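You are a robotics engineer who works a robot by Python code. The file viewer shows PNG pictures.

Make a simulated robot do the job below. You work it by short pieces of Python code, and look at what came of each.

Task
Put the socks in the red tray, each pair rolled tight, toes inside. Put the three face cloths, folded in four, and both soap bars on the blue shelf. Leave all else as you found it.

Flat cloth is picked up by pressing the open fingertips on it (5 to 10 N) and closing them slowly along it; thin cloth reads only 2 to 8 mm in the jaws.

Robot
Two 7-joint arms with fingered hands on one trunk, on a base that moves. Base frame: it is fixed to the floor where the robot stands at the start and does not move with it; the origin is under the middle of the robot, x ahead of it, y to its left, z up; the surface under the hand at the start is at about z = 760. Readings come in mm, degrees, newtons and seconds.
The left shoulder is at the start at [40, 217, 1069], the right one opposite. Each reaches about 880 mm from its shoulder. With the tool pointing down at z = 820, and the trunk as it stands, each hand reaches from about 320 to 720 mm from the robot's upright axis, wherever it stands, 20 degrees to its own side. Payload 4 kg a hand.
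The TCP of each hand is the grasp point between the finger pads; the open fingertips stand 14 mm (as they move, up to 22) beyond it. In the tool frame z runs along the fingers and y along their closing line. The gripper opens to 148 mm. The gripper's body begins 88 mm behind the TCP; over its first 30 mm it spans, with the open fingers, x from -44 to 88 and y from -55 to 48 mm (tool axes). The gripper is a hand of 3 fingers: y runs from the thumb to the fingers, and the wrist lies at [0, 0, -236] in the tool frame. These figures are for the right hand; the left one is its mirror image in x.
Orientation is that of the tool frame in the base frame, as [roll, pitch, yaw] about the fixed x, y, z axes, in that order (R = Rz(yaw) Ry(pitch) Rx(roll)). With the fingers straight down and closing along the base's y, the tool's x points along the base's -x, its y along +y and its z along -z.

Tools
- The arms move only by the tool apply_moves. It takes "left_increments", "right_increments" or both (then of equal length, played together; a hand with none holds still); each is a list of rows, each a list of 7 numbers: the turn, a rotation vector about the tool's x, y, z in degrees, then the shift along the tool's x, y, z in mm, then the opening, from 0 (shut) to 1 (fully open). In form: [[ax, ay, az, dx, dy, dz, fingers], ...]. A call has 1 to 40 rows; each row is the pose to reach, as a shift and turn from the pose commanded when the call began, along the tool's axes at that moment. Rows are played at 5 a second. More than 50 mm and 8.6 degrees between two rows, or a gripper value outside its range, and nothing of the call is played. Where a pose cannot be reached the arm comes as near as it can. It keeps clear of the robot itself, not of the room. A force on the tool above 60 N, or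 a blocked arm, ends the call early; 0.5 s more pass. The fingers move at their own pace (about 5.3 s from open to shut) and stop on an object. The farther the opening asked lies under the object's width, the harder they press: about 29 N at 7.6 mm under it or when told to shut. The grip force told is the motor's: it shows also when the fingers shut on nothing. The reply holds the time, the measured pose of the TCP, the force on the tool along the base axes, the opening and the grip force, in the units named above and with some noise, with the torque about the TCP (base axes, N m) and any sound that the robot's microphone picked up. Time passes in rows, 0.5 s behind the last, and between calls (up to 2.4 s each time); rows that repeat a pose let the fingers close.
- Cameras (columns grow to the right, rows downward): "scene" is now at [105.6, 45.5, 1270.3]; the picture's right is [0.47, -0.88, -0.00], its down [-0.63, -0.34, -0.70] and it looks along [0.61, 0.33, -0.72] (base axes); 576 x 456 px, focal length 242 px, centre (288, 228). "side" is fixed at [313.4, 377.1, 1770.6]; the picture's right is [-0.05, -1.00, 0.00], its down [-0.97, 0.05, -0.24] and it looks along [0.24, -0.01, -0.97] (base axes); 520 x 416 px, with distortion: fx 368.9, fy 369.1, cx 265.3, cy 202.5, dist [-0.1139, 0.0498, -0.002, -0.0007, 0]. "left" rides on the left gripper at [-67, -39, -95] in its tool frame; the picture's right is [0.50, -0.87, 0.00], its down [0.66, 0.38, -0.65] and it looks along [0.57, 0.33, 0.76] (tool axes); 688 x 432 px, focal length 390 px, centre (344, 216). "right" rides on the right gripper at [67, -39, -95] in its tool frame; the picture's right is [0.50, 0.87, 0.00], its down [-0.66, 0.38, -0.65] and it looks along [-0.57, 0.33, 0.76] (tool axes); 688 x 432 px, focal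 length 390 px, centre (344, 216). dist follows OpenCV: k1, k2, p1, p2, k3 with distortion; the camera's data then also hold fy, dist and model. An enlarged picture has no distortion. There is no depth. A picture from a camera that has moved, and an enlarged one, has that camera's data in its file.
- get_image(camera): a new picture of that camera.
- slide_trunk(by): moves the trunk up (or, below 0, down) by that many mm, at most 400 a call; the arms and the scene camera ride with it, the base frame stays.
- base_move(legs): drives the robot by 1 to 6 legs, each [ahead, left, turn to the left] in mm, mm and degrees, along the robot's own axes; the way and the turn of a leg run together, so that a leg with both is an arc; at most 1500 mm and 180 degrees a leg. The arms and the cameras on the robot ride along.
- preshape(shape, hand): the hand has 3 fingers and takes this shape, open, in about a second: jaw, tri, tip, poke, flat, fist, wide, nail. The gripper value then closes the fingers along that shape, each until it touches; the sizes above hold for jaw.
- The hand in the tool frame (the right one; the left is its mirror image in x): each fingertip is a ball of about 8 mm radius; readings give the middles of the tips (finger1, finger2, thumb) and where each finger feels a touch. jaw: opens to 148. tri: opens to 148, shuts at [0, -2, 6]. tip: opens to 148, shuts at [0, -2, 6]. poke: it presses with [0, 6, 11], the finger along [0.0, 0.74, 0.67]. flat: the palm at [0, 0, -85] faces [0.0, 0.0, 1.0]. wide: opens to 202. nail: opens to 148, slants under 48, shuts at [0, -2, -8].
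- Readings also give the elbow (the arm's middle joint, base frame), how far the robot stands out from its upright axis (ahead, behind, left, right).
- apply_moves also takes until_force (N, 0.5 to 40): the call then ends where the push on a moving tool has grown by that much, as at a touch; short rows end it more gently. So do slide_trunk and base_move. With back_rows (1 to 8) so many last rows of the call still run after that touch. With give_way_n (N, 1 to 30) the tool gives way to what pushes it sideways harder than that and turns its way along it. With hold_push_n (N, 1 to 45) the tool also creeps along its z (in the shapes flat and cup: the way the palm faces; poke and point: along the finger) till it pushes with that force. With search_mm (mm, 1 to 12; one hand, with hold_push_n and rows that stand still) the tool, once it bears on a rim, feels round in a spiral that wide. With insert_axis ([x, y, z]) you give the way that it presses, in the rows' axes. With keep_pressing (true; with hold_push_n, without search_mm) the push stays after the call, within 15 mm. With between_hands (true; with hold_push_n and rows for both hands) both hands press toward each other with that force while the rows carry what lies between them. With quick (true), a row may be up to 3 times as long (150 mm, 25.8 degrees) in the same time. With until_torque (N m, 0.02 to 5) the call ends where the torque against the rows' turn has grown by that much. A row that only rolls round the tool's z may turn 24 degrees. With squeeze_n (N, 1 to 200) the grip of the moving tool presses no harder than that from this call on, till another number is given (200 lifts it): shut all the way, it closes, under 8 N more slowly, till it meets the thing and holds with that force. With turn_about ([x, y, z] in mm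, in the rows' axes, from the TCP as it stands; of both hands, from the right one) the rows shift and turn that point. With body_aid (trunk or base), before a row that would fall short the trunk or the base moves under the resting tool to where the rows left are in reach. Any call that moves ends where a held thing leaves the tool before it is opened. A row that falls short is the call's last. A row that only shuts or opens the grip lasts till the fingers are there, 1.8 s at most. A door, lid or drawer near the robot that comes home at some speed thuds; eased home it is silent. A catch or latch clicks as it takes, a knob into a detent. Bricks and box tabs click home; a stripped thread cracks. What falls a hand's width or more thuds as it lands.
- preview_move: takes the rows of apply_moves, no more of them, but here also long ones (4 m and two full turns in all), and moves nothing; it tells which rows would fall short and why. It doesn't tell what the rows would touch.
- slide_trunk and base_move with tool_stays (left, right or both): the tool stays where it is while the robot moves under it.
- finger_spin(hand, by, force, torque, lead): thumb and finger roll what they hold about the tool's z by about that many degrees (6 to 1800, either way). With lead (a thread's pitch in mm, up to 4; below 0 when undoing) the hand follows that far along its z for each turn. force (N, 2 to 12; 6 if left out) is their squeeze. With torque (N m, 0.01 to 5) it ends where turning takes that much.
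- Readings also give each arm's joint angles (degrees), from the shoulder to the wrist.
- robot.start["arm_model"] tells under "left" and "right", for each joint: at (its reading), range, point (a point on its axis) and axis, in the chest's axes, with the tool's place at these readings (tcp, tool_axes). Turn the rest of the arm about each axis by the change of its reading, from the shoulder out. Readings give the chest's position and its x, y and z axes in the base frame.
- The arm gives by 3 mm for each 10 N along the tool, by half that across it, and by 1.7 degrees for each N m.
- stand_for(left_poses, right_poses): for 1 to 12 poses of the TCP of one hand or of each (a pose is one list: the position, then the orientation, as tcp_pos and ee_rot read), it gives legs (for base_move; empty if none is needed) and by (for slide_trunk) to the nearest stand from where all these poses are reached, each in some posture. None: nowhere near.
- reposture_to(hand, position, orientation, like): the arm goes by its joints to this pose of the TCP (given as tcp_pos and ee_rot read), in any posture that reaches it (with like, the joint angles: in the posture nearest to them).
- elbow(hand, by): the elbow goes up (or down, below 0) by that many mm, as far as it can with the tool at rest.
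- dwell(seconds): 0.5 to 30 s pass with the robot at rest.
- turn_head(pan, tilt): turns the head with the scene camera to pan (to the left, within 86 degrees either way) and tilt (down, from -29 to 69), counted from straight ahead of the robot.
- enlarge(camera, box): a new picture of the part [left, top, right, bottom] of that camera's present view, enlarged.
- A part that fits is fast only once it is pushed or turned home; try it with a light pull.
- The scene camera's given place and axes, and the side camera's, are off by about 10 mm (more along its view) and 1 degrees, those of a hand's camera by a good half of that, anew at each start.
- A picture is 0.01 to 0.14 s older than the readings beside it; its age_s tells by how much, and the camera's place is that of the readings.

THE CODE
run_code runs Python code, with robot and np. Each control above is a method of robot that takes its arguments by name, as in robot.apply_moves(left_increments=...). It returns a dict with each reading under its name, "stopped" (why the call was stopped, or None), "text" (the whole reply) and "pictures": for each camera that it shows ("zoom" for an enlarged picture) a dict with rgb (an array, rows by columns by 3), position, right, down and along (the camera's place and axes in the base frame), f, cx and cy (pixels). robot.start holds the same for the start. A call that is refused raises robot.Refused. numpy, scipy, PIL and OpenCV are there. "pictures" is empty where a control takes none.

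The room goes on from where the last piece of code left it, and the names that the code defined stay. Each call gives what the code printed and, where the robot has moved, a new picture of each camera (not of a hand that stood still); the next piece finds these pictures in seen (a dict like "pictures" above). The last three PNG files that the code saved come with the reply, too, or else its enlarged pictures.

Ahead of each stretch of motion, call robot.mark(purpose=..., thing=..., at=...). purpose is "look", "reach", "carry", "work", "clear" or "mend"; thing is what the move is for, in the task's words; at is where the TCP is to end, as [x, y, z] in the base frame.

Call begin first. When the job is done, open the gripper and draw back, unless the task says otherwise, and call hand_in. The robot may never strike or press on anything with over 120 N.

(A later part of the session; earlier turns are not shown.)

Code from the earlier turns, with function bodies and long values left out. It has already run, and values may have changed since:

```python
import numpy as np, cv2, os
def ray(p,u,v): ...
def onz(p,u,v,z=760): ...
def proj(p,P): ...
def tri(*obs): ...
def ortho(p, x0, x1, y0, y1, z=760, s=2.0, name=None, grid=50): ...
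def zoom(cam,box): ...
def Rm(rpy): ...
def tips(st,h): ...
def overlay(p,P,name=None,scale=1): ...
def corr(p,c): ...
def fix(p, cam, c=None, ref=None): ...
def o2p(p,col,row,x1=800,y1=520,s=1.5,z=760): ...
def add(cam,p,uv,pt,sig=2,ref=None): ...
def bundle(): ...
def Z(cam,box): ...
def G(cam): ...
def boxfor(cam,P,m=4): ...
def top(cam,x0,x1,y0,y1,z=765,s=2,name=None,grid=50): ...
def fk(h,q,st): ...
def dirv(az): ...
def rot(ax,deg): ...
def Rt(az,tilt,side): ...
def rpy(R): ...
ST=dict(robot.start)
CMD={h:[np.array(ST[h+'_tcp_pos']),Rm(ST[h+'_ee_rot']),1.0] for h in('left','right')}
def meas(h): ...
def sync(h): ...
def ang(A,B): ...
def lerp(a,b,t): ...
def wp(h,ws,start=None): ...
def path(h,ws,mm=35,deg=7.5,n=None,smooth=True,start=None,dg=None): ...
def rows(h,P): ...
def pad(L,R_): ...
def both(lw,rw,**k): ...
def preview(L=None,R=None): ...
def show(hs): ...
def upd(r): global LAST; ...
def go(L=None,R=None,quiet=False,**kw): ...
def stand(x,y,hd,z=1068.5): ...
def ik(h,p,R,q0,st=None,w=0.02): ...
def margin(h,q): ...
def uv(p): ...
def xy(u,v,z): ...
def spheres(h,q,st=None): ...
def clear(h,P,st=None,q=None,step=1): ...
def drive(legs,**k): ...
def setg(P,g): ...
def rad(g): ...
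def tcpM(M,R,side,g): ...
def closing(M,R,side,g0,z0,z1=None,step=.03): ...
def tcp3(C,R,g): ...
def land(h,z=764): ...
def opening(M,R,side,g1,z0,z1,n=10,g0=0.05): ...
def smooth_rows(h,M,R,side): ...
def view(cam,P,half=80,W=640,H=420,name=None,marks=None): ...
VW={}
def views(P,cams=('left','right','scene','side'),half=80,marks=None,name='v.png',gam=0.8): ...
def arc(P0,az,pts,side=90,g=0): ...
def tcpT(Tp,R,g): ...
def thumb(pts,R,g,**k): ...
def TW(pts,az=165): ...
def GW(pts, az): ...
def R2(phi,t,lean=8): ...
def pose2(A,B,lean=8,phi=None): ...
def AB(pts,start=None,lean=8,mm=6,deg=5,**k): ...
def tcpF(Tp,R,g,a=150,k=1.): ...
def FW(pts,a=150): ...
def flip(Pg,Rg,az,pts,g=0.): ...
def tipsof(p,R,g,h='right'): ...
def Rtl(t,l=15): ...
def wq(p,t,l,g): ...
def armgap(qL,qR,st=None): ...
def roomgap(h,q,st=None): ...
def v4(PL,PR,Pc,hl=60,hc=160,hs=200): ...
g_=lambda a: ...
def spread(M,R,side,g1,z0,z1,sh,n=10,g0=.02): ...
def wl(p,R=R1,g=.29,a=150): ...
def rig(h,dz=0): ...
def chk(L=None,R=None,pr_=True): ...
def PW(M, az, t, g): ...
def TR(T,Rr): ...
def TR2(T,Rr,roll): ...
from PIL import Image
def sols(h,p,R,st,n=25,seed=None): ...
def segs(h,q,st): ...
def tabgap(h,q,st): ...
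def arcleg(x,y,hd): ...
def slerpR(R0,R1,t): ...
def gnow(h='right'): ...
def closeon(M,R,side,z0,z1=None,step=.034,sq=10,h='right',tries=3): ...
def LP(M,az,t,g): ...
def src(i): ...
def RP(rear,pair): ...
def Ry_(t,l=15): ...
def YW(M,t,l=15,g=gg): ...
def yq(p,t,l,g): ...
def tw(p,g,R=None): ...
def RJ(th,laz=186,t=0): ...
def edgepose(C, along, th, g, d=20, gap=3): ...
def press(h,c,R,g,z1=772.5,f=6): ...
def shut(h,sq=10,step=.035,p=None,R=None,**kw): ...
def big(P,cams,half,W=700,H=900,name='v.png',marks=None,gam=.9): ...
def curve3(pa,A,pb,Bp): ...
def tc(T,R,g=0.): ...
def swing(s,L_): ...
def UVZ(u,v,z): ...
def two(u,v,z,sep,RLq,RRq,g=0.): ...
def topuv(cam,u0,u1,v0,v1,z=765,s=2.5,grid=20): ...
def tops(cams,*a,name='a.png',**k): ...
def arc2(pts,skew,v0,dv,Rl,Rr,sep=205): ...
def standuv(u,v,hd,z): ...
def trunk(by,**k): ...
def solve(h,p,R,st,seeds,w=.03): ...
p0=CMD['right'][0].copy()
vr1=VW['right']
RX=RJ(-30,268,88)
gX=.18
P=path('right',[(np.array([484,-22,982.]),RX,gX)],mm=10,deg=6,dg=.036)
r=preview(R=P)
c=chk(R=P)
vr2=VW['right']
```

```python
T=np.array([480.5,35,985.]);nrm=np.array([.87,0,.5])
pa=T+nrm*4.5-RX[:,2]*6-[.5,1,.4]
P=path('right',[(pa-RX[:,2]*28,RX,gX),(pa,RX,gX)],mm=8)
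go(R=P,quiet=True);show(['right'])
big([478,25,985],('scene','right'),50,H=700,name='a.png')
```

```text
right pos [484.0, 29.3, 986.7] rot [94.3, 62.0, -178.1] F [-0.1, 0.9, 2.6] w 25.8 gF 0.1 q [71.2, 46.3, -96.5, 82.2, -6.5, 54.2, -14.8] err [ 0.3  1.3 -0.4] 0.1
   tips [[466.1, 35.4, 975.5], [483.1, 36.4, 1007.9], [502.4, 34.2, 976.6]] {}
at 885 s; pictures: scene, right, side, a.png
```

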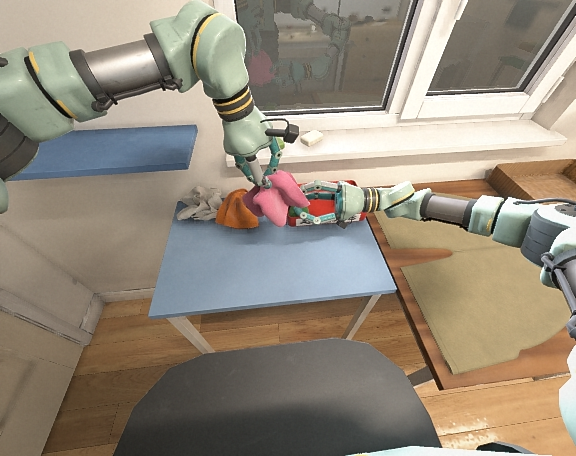

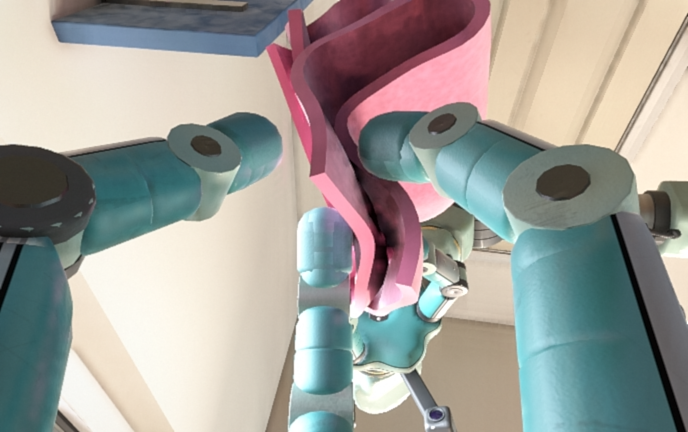

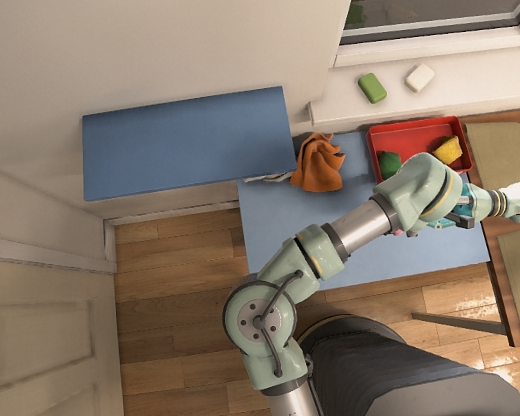

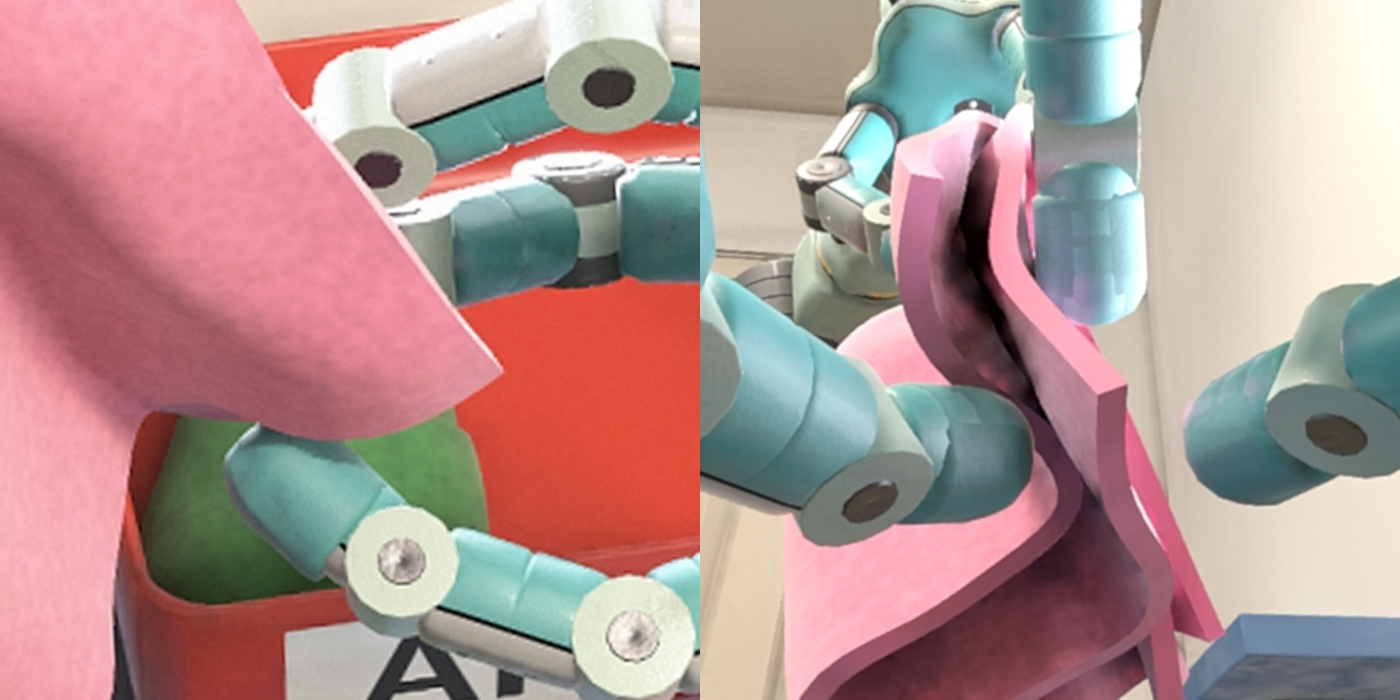

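```python
pe=np.array([481.5,35,984.])-RX[:,2]*5-[.3,1,0]
P=path('right',[(pe,RX,.08)],dg=.034)+[[pe,RX,0.]]*3
r=go(R=P,squeeze_n=10)
big([478,25,985],('scene','right'),50,H=700,name='a.png')
```

```text
['left_mean force: [-0.17, 0.61, -0.1]', 'right_mean force: [-0.22, 1.08, 2.66]', "right joints allow a turn about the tool's z of: [220.0, -190.0]"]
t 887.3
right pos [481.3, 30.5, 983.9] rot [94.3, 62.0, -178.1] F [-0.3, 1.0, 2.5] w 0.0 gF 10.4 q [70.7, 46.4, -96.3, 82.7, -6.4, 53.7, -15.0] err [ 0.3  1.5 -0.3] 0.1
   tips [[472.1, 38.4, 976.4], [482.6, 37.4, 990.9], [487.9, 36.7, 980.8]] {}
at 887 s; pictures: scene, right, side, a.png
```

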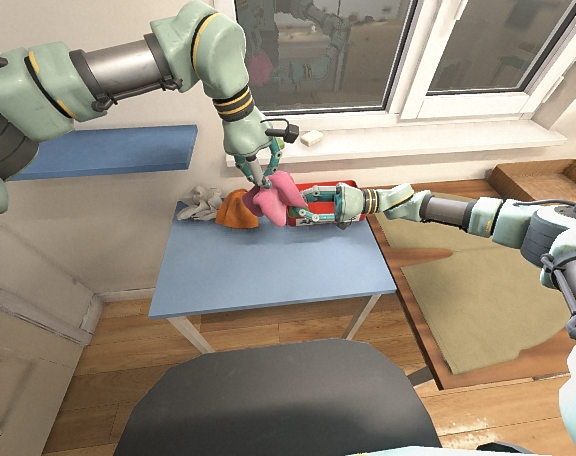

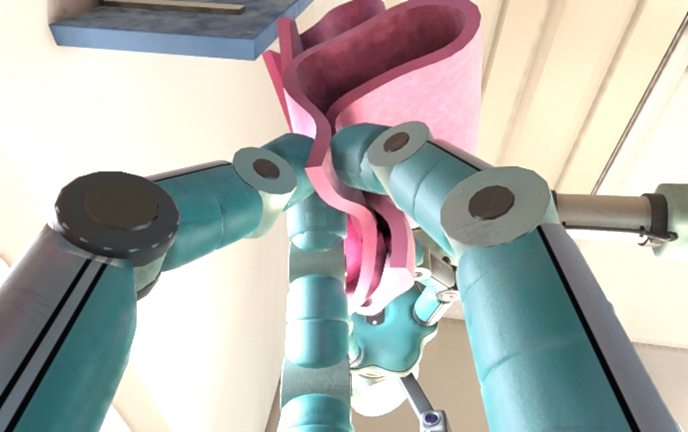

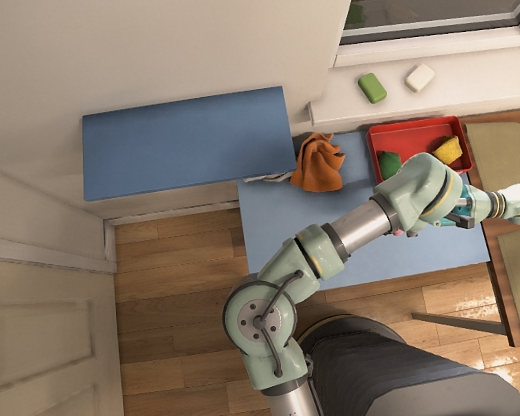

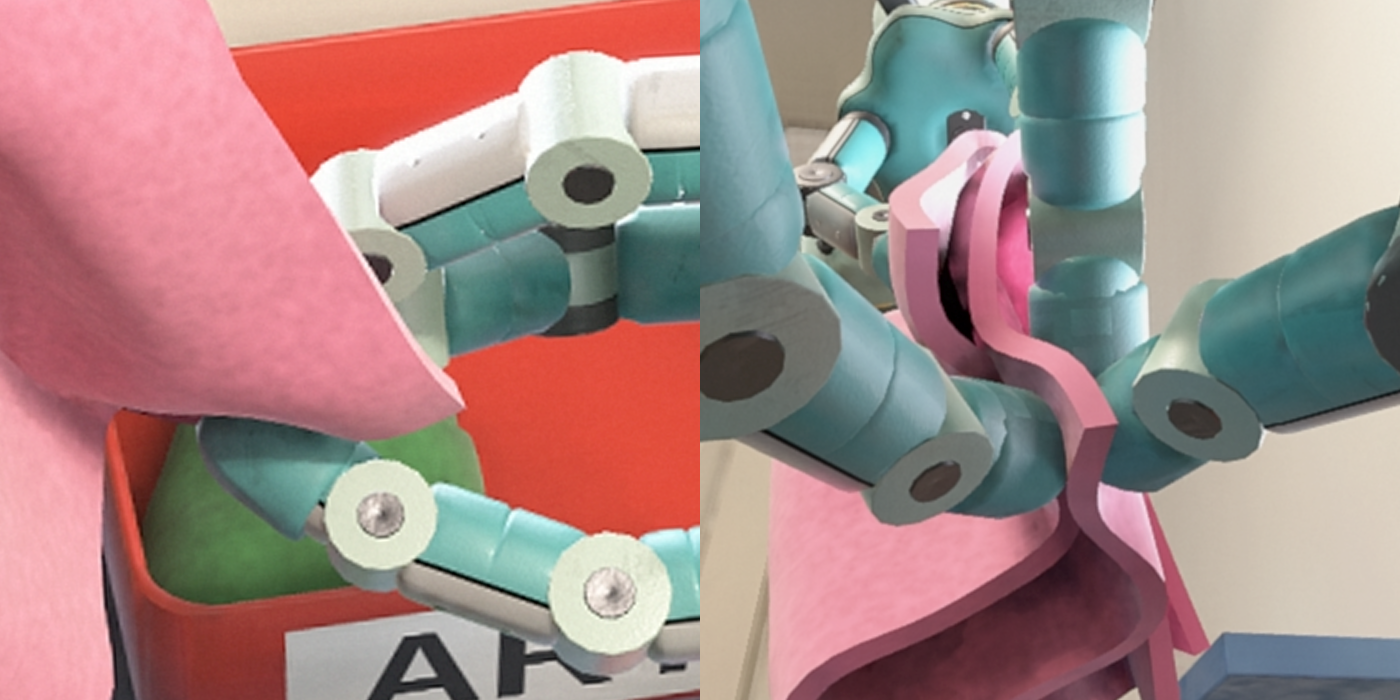

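```python
pl=CMD['left'][0].copy();Rl=CMD['left'][1].copy();pr=CMD['right'][0].copy()
PL=path('left',[(pl,Rl,.12),(pl+[0,5,8],Rl,.3)],dg=.04,smooth=False)
PR=[[pr,RX,0.]]*len(PL)
lw=[(pl+[-15,110,30],RJ(-150,110,20),.3),(np.array([410,250,1060.]),RJ(-70,120,30),.3),(np.array([400,250,1010.]),RJ(10,130,40),.3)]
rw=[(pr+[0,-20,50],RJ(-35,266,75),0),tc([465,-10,1120],RJ(-60,260,52)),tc([460,0,1150],RJ(-85,255,38))]
n=25
PL+=path('left',lw,n=n,start=PL[-1],deg=8.2);PR+=path('right',rw,n=len(PL)-len(PR),deg=8)
print(len(PL),len(PR));r=preview(L=PL,R=PR);c=chk(L=PL,R=PR)
if 'every row' in r['text'] and min(c)>20:
    robot.mark(purpose='mend',thing='pink face cloth',at=[460,0,1150])
    go(L=PL,R=PR)
big([460,0,980],('scene','left'),170)
```

```text
33 33
left hand would fall short: row 33 (row 33: joint 7 at its end (1 is at the shoulder); short by 2.0 mm and 118.0 degrees; another posture of the arm reaches the last pose; with body_aid the robot looks for a place from which the rows are in reach)
left fingertips at the last pose, as now bent (base frame): [[390.0, 247.0, 1006.0], [402.0, 236.0, 1015.0], [410.0, 252.0, 1010.0]]
right fingertips at the last pose, as now bent (base frame): [[449.0, 7.0, 1148.0], [466.0, 4.0, 1151.0], [461.0, -3.0, 1144.0]]
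arms (175, 'cam', 'palm', 0) room (99, '', '', 'left', 0) qL [  64.   53.  -57.  122. -125.   81.   45.] qR [ 142.   32. -146.  102.  -29.   43.   98.]
at 887 s; pictures: scene, side, v.png
```

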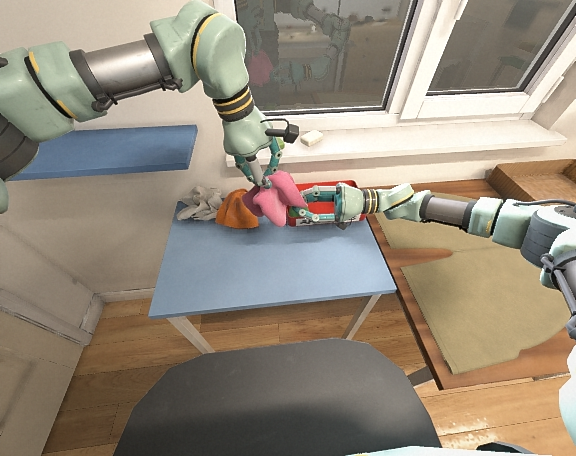

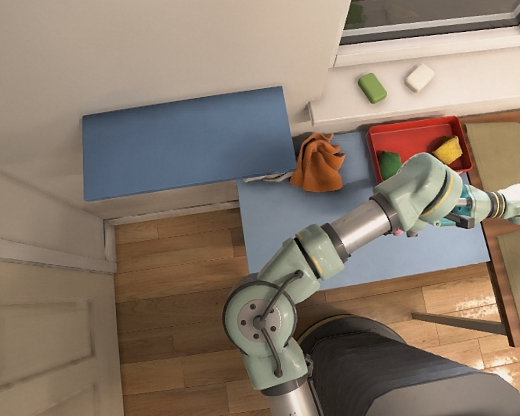

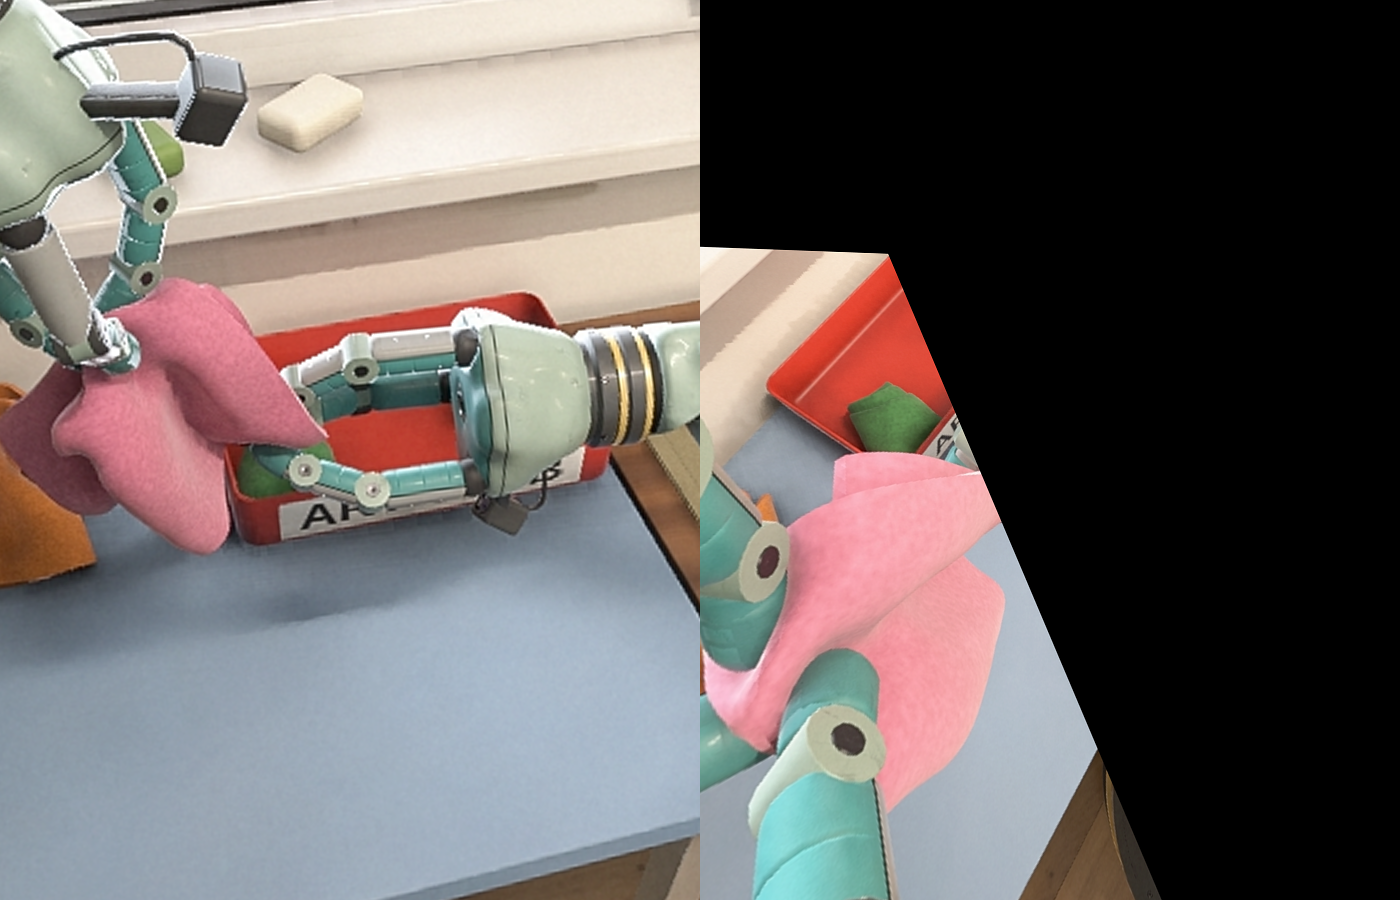

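```python
r=preview(L=PL[:24],R=PR[:24])
if 'every row' in r['text']:
    robot.mark(purpose='mend',thing='pink face cloth',at=[460,0,1150])
    r=go(L=PL[:24],R=PR[:24],quiet=True)
    if r['stopped']: 
        print(r['stopped'])
    else:
        r=preview(L=PL[24:],R=PR[24:])
        if 'every row' in r['text']: go(L=PL[24:],R=PR[24:])
big([460,0,980],('scene','left'),170)
```

```text
every row is in reach
left fingertips at the last pose, as now bent (base frame): [[404.0, 256.0, 1045.0], [397.0, 239.0, 1048.0], [415.0, 240.0, 1054.0]]
right fingertips at the last pose, as now bent (base frame): [[455.0, -2.0, 1113.0], [470.0, 0.0, 1120.0], [469.0, -7.0, 1111.0]]
every row is in reach
left fingertips at the last pose, as now bent (base frame): [[387.0, 266.0, 986.0], [390.0, 223.0, 1015.0], [429.0, 256.0, 1015.0]]
right fingertips at the last pose, as now bent (base frame): [[450.0, 8.0, 1147.0], [465.0, 4.0, 1150.0], [461.0, -3.0, 1144.0]]
["left joints allow a turn about the tool's z of: [230.0, -160.0]", "right joints allow a turn about the tool's z of: [70.0, -290.0]"]
t 897.1
left pos [399.5, 251.9, 1009.2] rot [-157.4, -33.9, -86.8] F [-0.5, 0.7, 1.7] w 43.8 gF 0.2 q [64.4, 52.8, -56.9, 123.2, -126.0, 81.3, 46.0] err [-0.5  1.9 -0.8] 0.2
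   tips [[386.8, 266.6, 984.8], [389.3, 223.9, 1013.8], [429.0, 257.3, 1014.3]] {}
right pos [458.6, -1.1, 1154.1] rot [143.7, 12.1, -179.1] F [-0.5, 0.0, 0.6] w 0.0 gF 9.8 q [140.8, 35.5, -141.2, 102.8, -37.3, 44.2, 104.7] err [-0.7  1.6  0.6] 0.1
   tips [[449.1, 8.1, 1147.5], [465.8, 4.4, 1151.3], [461.1, -2.9, 1145.0]] {}
at 898 s; pictures: scene, right, left, side, v.png
```

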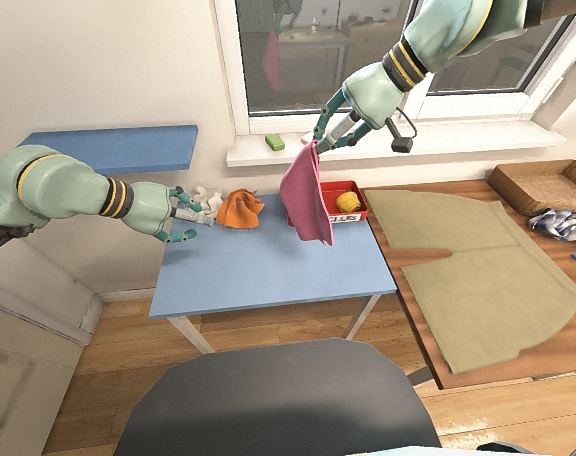

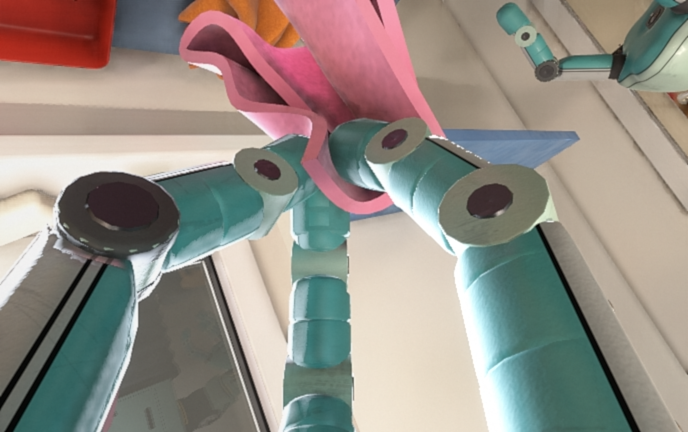

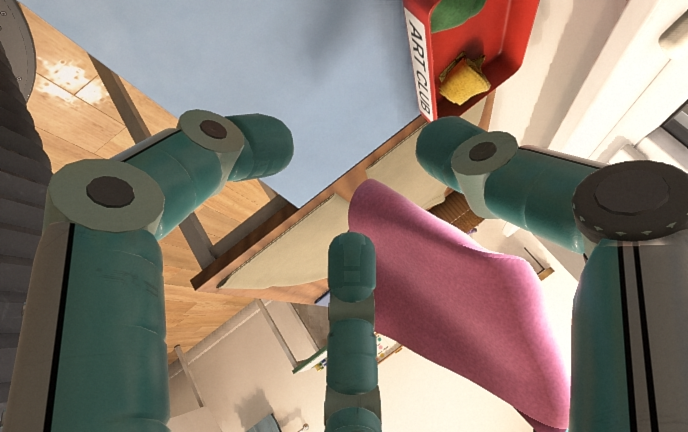

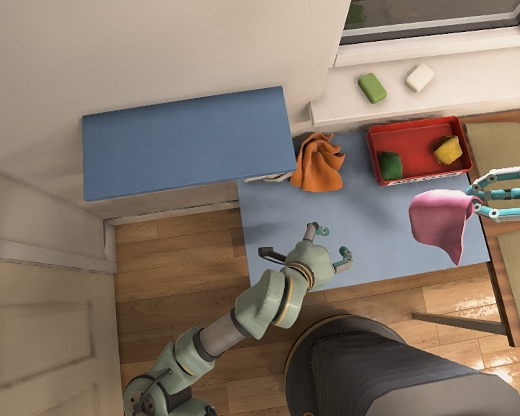

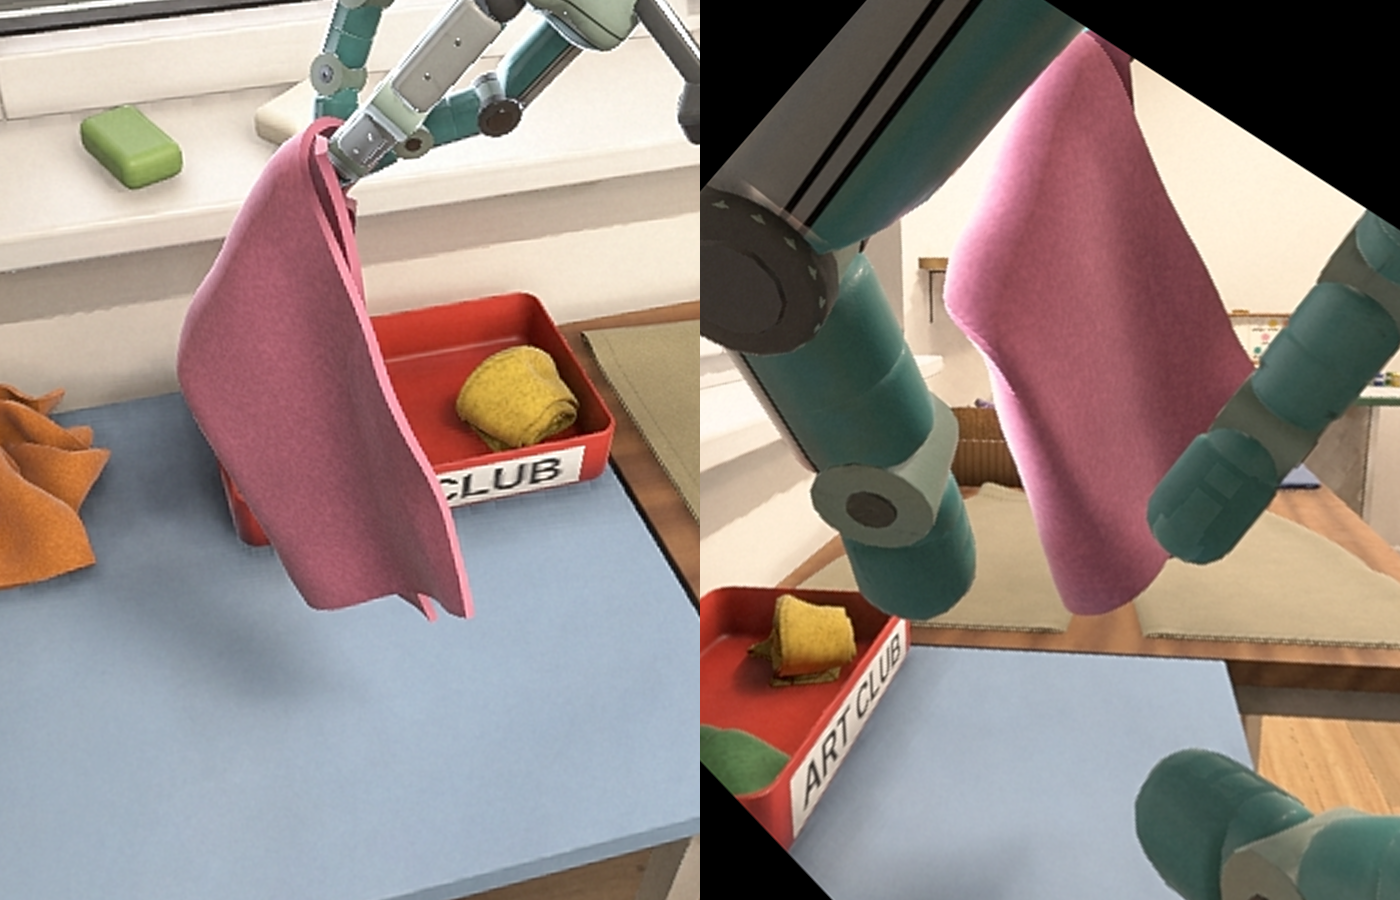

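```python
P=path('right',[tc([470,10,1150],RJ(-140,255,36))],deg=7)
r=preview(R=P);c=chk(R=P)
if 'every row' in r['text'] and min(c)>20: go(R=P)
big([420,30,950],('scene','left'),90,H=700)
views([400,30,930],cams=('right','side'),half=90,name='a.png')
```

```text
every row is in reach
right fingertips at the last pose, as now bent (base frame): [[466.0, 23.0, 1152.0], [475.0, 10.0, 1147.0], [465.0, 9.0, 1144.0]]
arms (280, 'palm', 'cam', 7) room (99, '', '', 'right', 0) qL [  64.   53.  -57.  123. -126.   81.   46.] qR [ 141.   29. -146.   98.  -28.   45.  153.]
["right joints allow a turn about the tool's z of: [20.0, -350.0]"]
t 900.3
right pos [468.9, 8.3, 1152.9] rot [149.2, -19.7, 135.6] F [-0.3, -0.4, 1.1] w 0.0 gF 10.0 q [138.5, 33.5, -138.7, 99.3, -40.4, 47.3, 161.2] err [-0.4  0.9 -0.7] 0.1
   tips [[465.9, 22.7, 1152.1], [476.4, 10.1, 1146.9], [465.5, 8.8, 1144.0]] {}
at 903 s; pictures: scene, right, side, v.png, a.png
```

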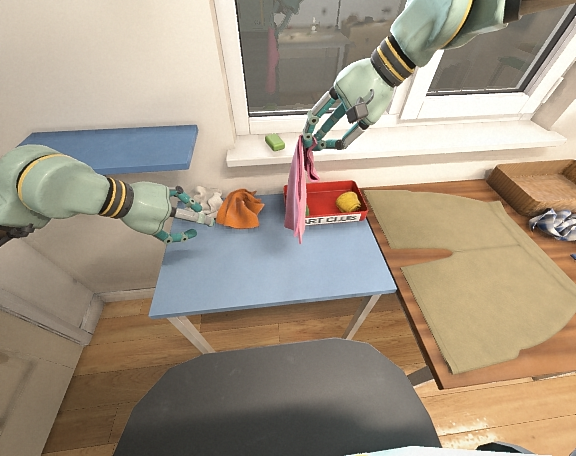

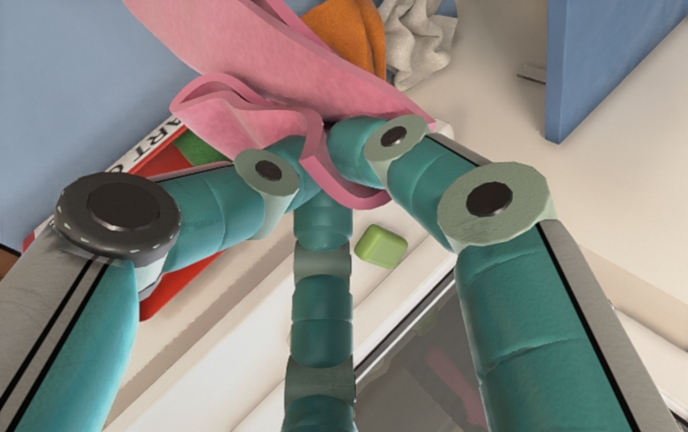

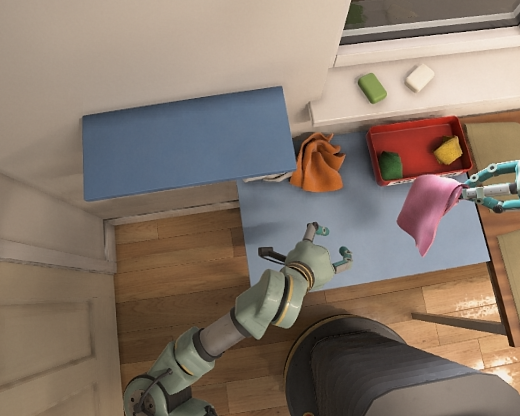

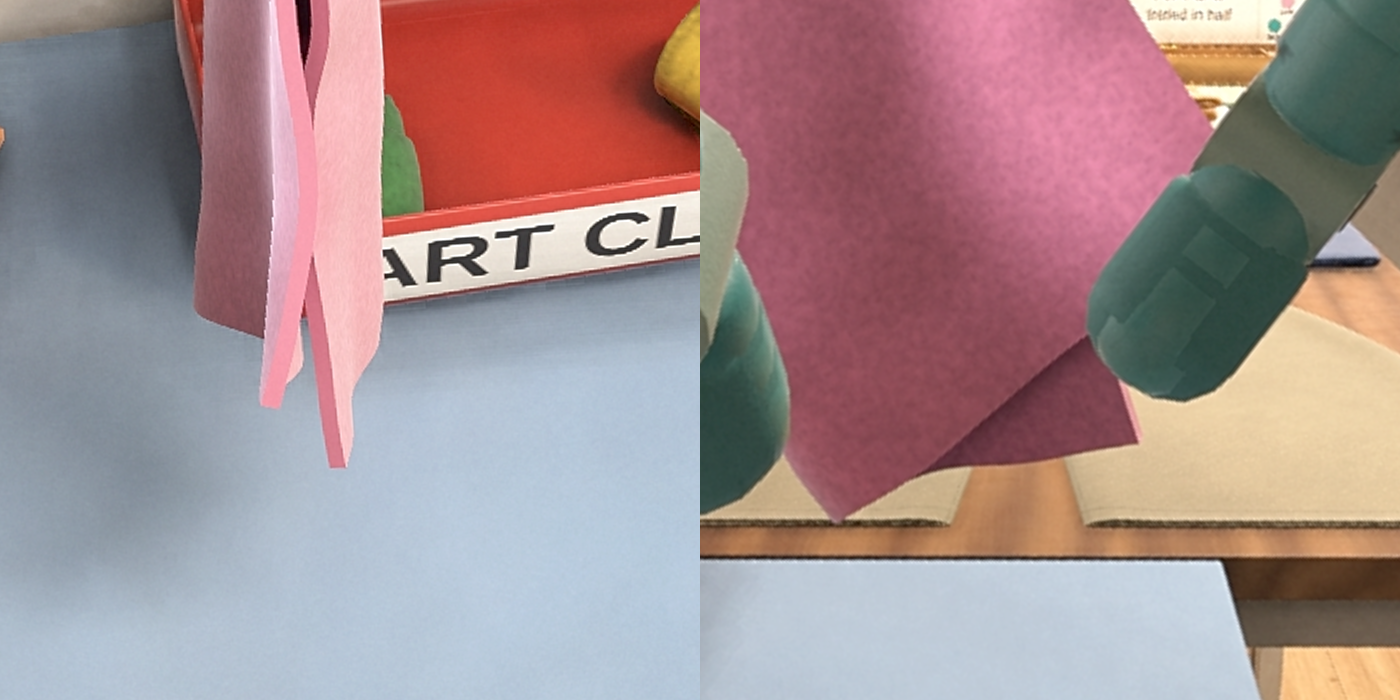

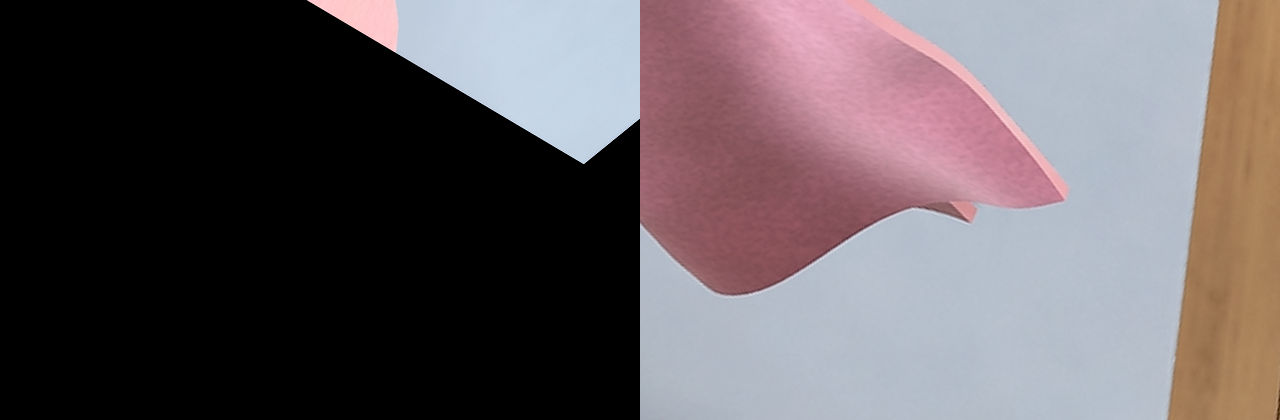

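```python
print('C',tri((VW['scene'],338,467),(VW['left'],440,441),(VW['side'],332,218)))
print('B',tri((VW['scene'],270,405),(VW['side'],426,195)))
for o in curve3(VW['left'],[(400,450),(330,462),(260,468)],VW['scene'],[(345,467),(354,420),(354,390),(378,350),(384,300)]):print('C low',o)
for o in curve3(VW['left'],[(430,410),(420,380)],VW['scene'],[(338,467),(325,380),(310,300),(308,200)]):print('C up',o)
for o in curve3(VW['side'],[(390,150),(330,85),(260,35)],VW['scene'],[(270,405),(283,350),(303,270),(310,200),(300,110),(285,30)]):print('B up',o)
o,d=ray(VW['left'],520,10)
Image.fromarray(view('left',o+d*1500,350,900,700)['rgb']).save('a.png')
```

```text
C (array([396.8,  33.6, 929. ]), [2.1, 1.8, 2.4])
B (array([ 365.8,   51.1, 1000.9]), [2.6, 2.6])
C low (array([406.7,  31.9, 923.6]), [0.0, 0.0])
C low (array([425.5,  28.4, 918.1]), [0.0, 0.0])
C low (array([445.3,  22. , 913. ]), [0.0, 0.0])
C up (array([399. ,  35.8, 936.3]), [0.1, 0.1])
C up (array([401.7,  36.6, 944.7]), [0.1, 0.1])
B up (array([ 377.6,   46.3, 1019.1]), [0.1, 0.1])
B up (array([ 394.5,   41.6, 1039. ]), [0.0, 0.0])
B up (array([ 411.4,   44.1, 1063.6]), [0.0, 0.0])
at 903 s; pictures: a.png
```

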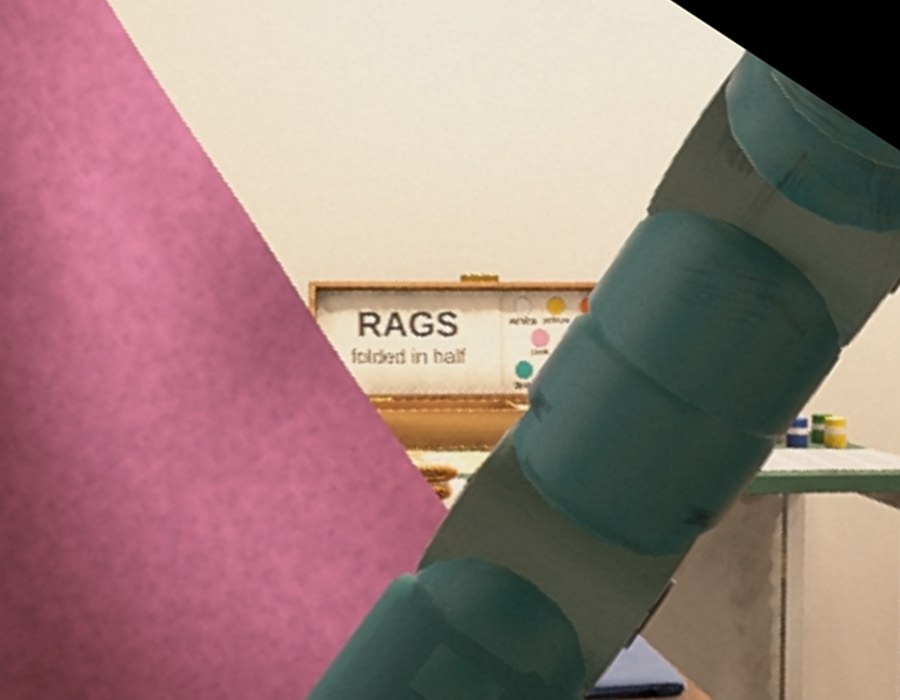

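```python
qL0=np.array(ST['left_joint angles']);qR0=np.array(ST['right_joint angles'])
for dx,dy in((0,0),(50,30)):
  for laz,t in((165,55),(172,55),(160,65),(170,45)):
    q,e=ik('left',np.array([406+dx,32+dy,941.]),RJ(85,laz,t),qL0+[0,0,0,0,0,0,60])
    print(dx,dy,laz,t,q.round(),round(e,1),round(margin('left',q)),armgap(q,qR0))
```

```text
0 0 165 55 [  94.    8. -108.  118. -163.   89.  171.] 46.7 1 (58, 'wrist2', 'cam')
0 0 172 55 [  97.    1. -111.  115. -163.   97.  171.] 44.6 1 (44, 'wrist2', 'cam')
0 0 160 65 [  91.   15. -106.  119. -163.   78.  171.] 72.9 1 (84, 'wrist2', 'cam')
0 0 170 45 [  95.    4. -109.  116. -163.   96.  171.] 18.1 1 (50, 'wrist2', 'cam')
50 30 165 55 [  94.   13. -110.  113. -163.   79.  171.] 37.1 1 (77, 'wrist2', 'cam')
50 30 172 55 [  97.    7. -113.  111. -163.   87.  171.] 36.6 1 (52, 'wrist2', 'cam')
50 30 160 65 [  90.   20. -107.  114. -163.   67.  171.] 61.9 1 (114, 'wrist2', 'cam')
50 30 170 45 [  95.   10. -111.  112. -163.   86.  171.] 9.1 1 (61, 'wrist2', 'cam')
at 903 s; pictures: none, as the robot has not moved
```

```python
for dx,dy,dz in((0,0,0),(40,40,40)):
  for th in (80,20,-40):
    for laz,t in((150,40),(160,35),(165,42),(150,52)):
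        q,e=solve('left',np.array([406+dx,32+dy,941.+dz]),RJ(th,laz,t),ST,[qL0+[0,0,0,0,0,0,th],np.array([90,15,-80,100,-140,100,th+40])])
        print(dx,dy,dz,th,laz,t,q.round(),round(e,1),round(margin('left',q)),armgap(q,qR0)[0])
```

```text
0 0 0 80 150 40 [  86.   15. -101.  120. -163.   83.  166.] 0.1 1 89
0 0 0 80 160 35 [  84.   11.  -96.  116. -163.   98.  154.] 0.0 1 61
0 0 0 80 165 42 [  95.    6. -110.  118. -163.   90.  171.] 7.2 1 60
0 0 0 80 150 52 [  89.   18. -105.  120. -163.   73.  171.] 29.3 1 104
0 0 0 20 150 40 [  86.   15. -101.  120. -163.   83.  106.] 0.1 1 89
0 0 0 20 160 35 [  84.   11.  -96.  116. -163.   98.   94.] 0.0 1 61
0 0 0 20 165 42 [ 101.    3. -118.  120. -163.   84.  123.] 0.2 1 66
0 0 0 20 150 52 [ 101.   11. -119.  121. -163.   66.  131.] 27.5 1 86
0 0 0 -40 150 40 [  86.   15. -101.  120. -163.   83.   46.] 0.1 1 89
0 0 0 -40 160 35 [  84.   11.  -96.  116. -163.   98.   34.] 0.0 1 61
0 0 0 -40 165 42 [ 101.    3. -118.  120. -163.   84.   63.] 0.2 1 66
0 0 0 -40 150 52 [ 101.   11. -119.  121. -163.   66.   71.] 27.5 1 86
40 40 40 80 150 40 [  75.   21.  -79.  116. -161.   94.  139.] 0.0 3 104
40 40 40 80 160 35 [  81.   17.  -84.  113. -160.  101.  138.] 0.0 4 72
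40 40 40 80 165 42 [  92.   16. -100.  118. -163.   92.  157.] 0.1 1 75
40 40 40 80 150 52 [  92.   24. -104.  121. -163.   68.  171.] 11.7 1 127
40 40 40 20 150 40 [  75.   21.  -79.  116. -161.   94.   79.] 0.0 3 104
40 40 40 20 160 35 [  81.   17.  -84.  113. -160.  101.   78.] 0.0 4 72
40 40 40 20 165 42 [  92.   16. -100.  118. -163.   92.   97.] 0.1 1 75
40 40 40 20 150 52 [  95.   23. -108.  121. -163.   66.  115.] 11.6 1 124
40 40 40 -40 150 40 [  75.   21.  -79.  116. -161.   94.   19.] 0.0 3 104
40 40 40 -40 160 35 [  81.   17.  -84.  113. -160.  101.   18.] 0.0 4 72
40 40 40 -40 165 42 [  92.   16. -100.  118. -163.   92.   37.] 0.1 1 75
40 40 40 -40 150 52 [  95.   23. -108.  121. -163.   66.   55.] 11.6 1 124
at 903 s; pictures: none, as the robot has not moved
```

```python
b=ST['robot x, y, heading']
for bx in(b[0],b[0]-35):
  st2=stand(bx,b[1],b[2],1068)
  qR,e=ik('right',CMD['right'][0],CMD['right'][1],qR0,st2);print(qR.round(),round(e,1))
  for th in (80,20):
    for laz,t in((150,45),(160,40),(165,48),(155,55)):
        q,e=solve('left',np.array([406,32,941.]),RJ(th,laz,t),st2,[np.array([90,15,-80,100,-140,100,th+40])])
        print(bx,th,laz,t,q.round(),round(e,1),round(margin('left',q)),armgap(q,qR,st2)[0])
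```

```text
[ 146.   30. -135.   84.  -40.   71.  154.] 0.0
-75.0 80 150 45 [  85.   15.  -77.  125. -163.  106.  147.] 0.0 1 121
-75.0 80 160 40 [  92.   11.  -82.  121. -160.  111.  146.] 0.0 4 86
-75.0 80 165 48 [ 102.    9.  -96.  125. -163.  104.  163.] 0.1 1 100
-75.0 80 155 55 [ 102.   15.  -98.  129. -163.   90.  171.] 11.9 1 124
-75.0 20 150 45 [  85.   15.  -77.  125. -163.  106.   87.] 0.0 1 121
-75.0 20 160 40 [  92.   11.  -82.  121. -160.  111.   86.] 0.0 4 86
-75.0 20 165 48 [ 102.    9.  -96.  125. -163.  104.  103.] 0.1 1 100
-75.0 20 155 55 [ 121.    7. -119.  130. -163.   73.  142.] 3.9 1 124
[ 141.   27. -135.   74.  -40.   75.  148.] 0.0
-110.0 80 150 45 [  84.   15.  -76.  118. -161.  101.  142.] 0.0 3 123
-110.0 80 160 40 [  91.   11.  -81.  114. -158.  107.  141.] 0.0 6 89
-110.0 80 165 48 [  98.   10.  -93.  119. -163.  101.  156.] 0.1 1 104
-110.0 80 155 55 [ 101.   15. -100.  123. -163.   84.  171.] 6.2 1 132
-110.0 20 150 45 [  84.   15.  -76.  118. -161.  101.   82.] 0.0 3 123
-110.0 20 160 40 [  91.   11.  -81.  114. -158.  107.   81.] 0.0 6 89
-110.0 20 165 48 [  98.   10.  -93.  119. -163.  101.   96.] 0.1 1 104
-110.0 20 155 55 [ 113.   11. -114.  124. -163.   73.  131.] 0.8 1 132
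at 903 s; pictures: none, as the robot has not moved
```

```python
robot.mark(purpose='mend',thing='pink face cloth, a corner',at=[385,47,1003])
trunk(-130,tool_stays='both');CMD['right'][2]=0.
RB=RJ(22,163,43);T=np.array([385,48,1003.])
P=path('left',[(np.array([345,130,1035.]),RJ(18,150,42),.28),(T-RB[:,2]*55+[0,6,0],RB,.28)],mm=18,deg=6,dg=.036)
r=preview(L=P);c=chk(L=P)
if 'every row' in r['text'] and min(c)>15: go(L=P)
views([375,48,1000],half=60)
```

```text
None [-72.2, 62.0, 1070.7]
every row is in reach
left fingertips at the last pose, as now bent (base frame): [[337.0, 80.0, 1018.0], [348.0, 34.0, 1040.0], [375.0, 76.0, 1053.0]]
arms (109, 'palm', 'cam', 11) room (99, '', '', 'left', 0) qL [ 105.   14.  -73.  130. -151.  122.   88.] qR [ 146.   30. -135.   84.  -40.   70.  154.]
["left joints allow a turn about the tool's z of: [330.0, -100.0]"]
t 909.2
left pos [349.4, 64.9, 1041.5] rot [-144.0, -25.5, -76.2] F [-0.6, 0.5, 0.9] w 42.0 gF 0.1 q [105.9, 13.6, -73.3, 130.4, -150.6, 122.2, 88.8] err [ 0.3 -0.1 -1.7] 0.2
   tips [[338.3, 78.5, 1019.2], [347.5, 35.5, 1039.8], [374.6, 76.1, 1051.7]] {}
at 909 s; pictures: scene, left, side, v.png
```

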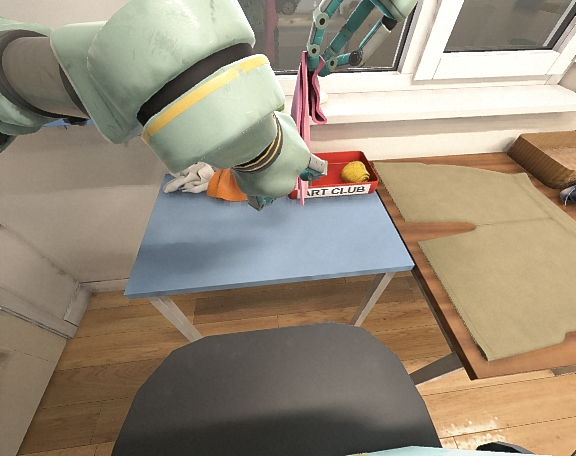

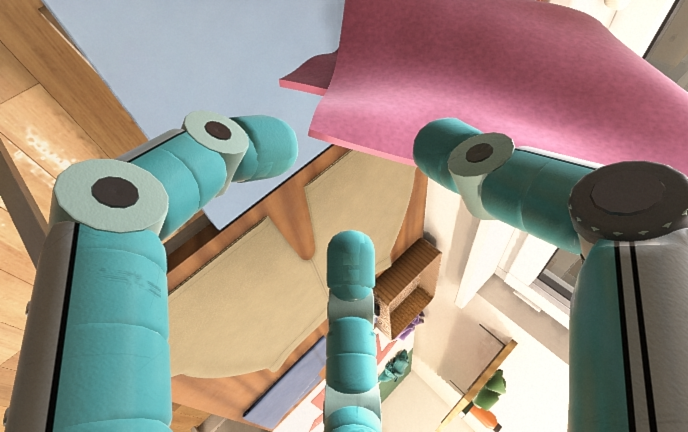

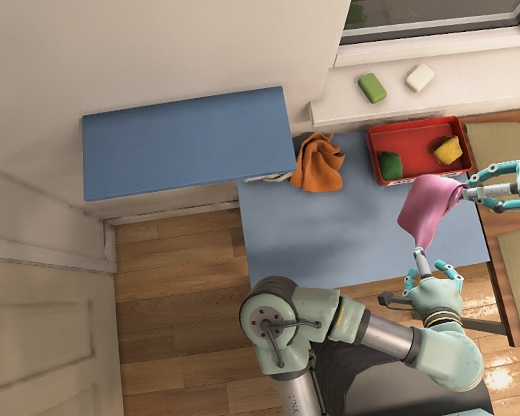

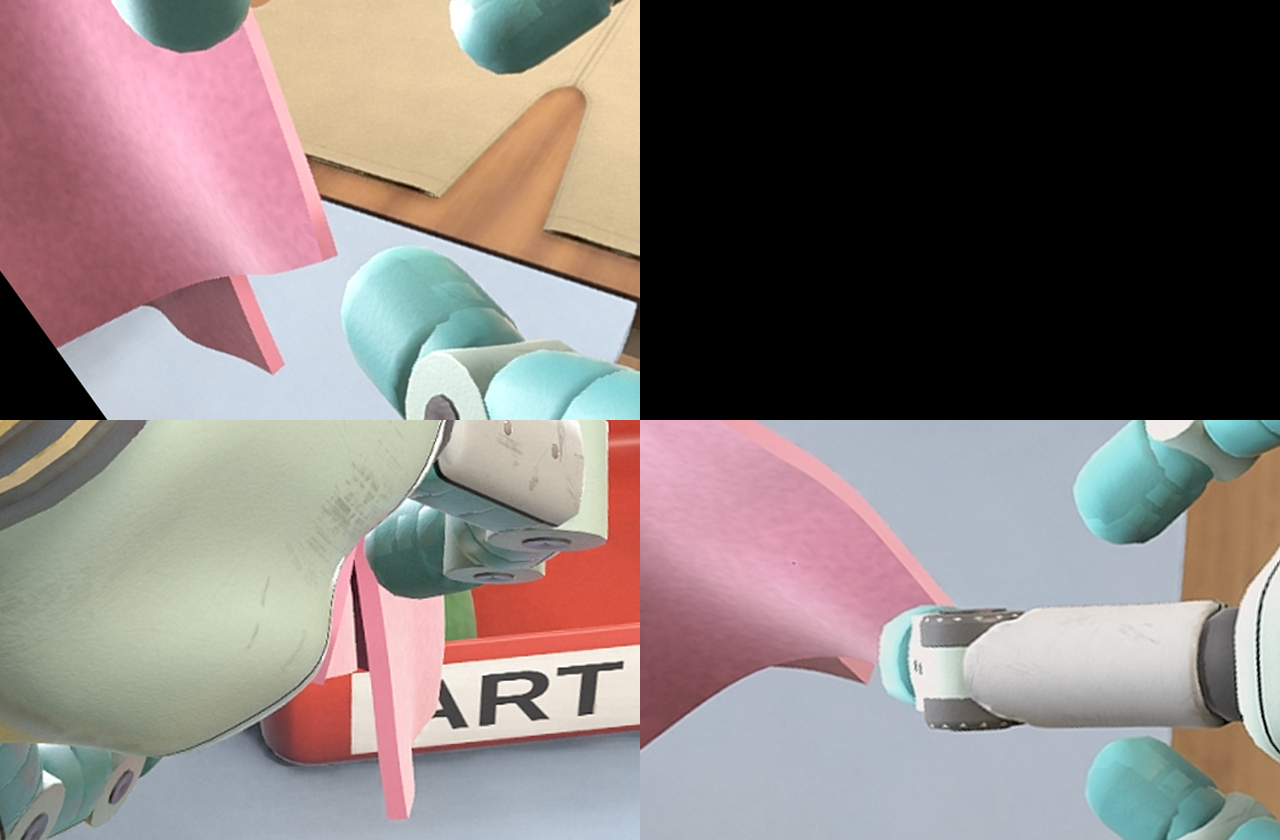

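```python
for px,X in(((329,258),[365.8,51.1,1000.9]),((277,370),[396.8,33.6,929])):
    o,d=ray(VW['left'],*px);print((o+d*((np.array(X)-o)@d)).round(1),o.round())
print('C',tri((VW['left'],277,370),(VW['scene'],398,398),(VW['side'],230,260)))
for o in curve3(VW['left'],[(300,175),(275,90),(250,15)],VW['side'],[(330,205),(300,178),(260,130),(215,80),(160,40),(100,0)]):print('B up',o)
for o in curve3(VW['left'],[(270,273),(220,277),(160,298),(100,325)],VW['side'],[(330,215),(280,228),(230,237),(180,234),(130,248),(70,280),(0,325)]):print('B low',o)
```

```text
[367.6  56.  997.3] [ 299.  160. 1102.]
[398.1  33.6 929.7] [ 299.  160. 1102.]
C (array([398.2,  31. , 927. ]), [1.6, 1.0, 1.3])
B up (array([404.5,  13.4, 976.4]), [0.0, 0.0])
B up (array([ 398.9,   29.4, 1009.3]), [0.0, 0.0])
B up (array([ 397.1,   38.5, 1030. ]), [0.0, 0.0])
B low (array([390.1,  44.9, 974.7]), [0.0, 0.0])
B low (array([405.1,  44.3, 965.7]), [0.0, 0.0])
B low (array([420.3,  49.4, 955.2]), [0.0, 0.0])
B low (array([433.9,  57.7, 945.5]), [0.0, 0.0])
at 909 s; pictures: none, as the robot has not moved
```

```python
def airpinch(h,T,R,g,off,back=30,sq=10,look=None):
    k='L' if h=='left' else 'R';T=np.array(T,float);pa=T+off-R[:,2]*6;pe=T-R[:,2]*5
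    P=path(h,[(pa-R[:,2]*back,R,g),(pa,R,g)],mm=10,deg=6,dg=.036)
    return k,P,path(h,[(pe,R,.08)],dg=.035,start=P[-1])+[[pe,R,0.]]*3
T=np.array([388,45,997.5])
k,P1,P2=airpinch('left',T,RB,.28,dirv(72)*6+[0,0,1.5])
r=preview(L=P1+P2);c=chk(L=P1)
if 'every row' in r['text'] and min(c)>15:
    go(L=P1,quiet=True);views(T,cams=('left','side'),half=50,name='a.png')
    go(L=P2,squeeze_n=10);views(T,cams=('left','side'),half=50,name='b.png')
```

```text
every row is in reach
left fingertips at the last pose, as now bent (base frame): [[373.0, 60.0, 977.0], [383.0, 16.0, 998.0], [410.0, 57.0, 1011.0]]
arms (98, 'wrist2', 'cam', 5) room (99, '', '', 'left', 0) qL [ 100.   13.  -78.  125. -156.  116.   87.] qR [ 146.   30. -135.   84.  -40.   70.  154.]
['left_mean force: [-0.24, 0.55, 1.15]', 'right_mean force: [-0.12, -0.38, 0.46]', "left joints allow a turn about the tool's z of: [360.0, -90.0]"]
t 914.0
left pos [385.5, 45.5, 999.4] rot [-144.0, -25.5, -76.2] F [-0.2, 0.6, 1.2] w 0.0 gF 9.5 q [104.6, 12.3, -82.7, 125.2, -151.6, 110.6, 93.8] err [ 0.8 -0.5 -1.8] 0.2
   tips [[387.0, 48.4, 989.1], [389.7, 33.9, 994.0], [396.8, 47.2, 998.7]] {}
at 914 s; pictures: scene, left, side, a.png, b.png
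```

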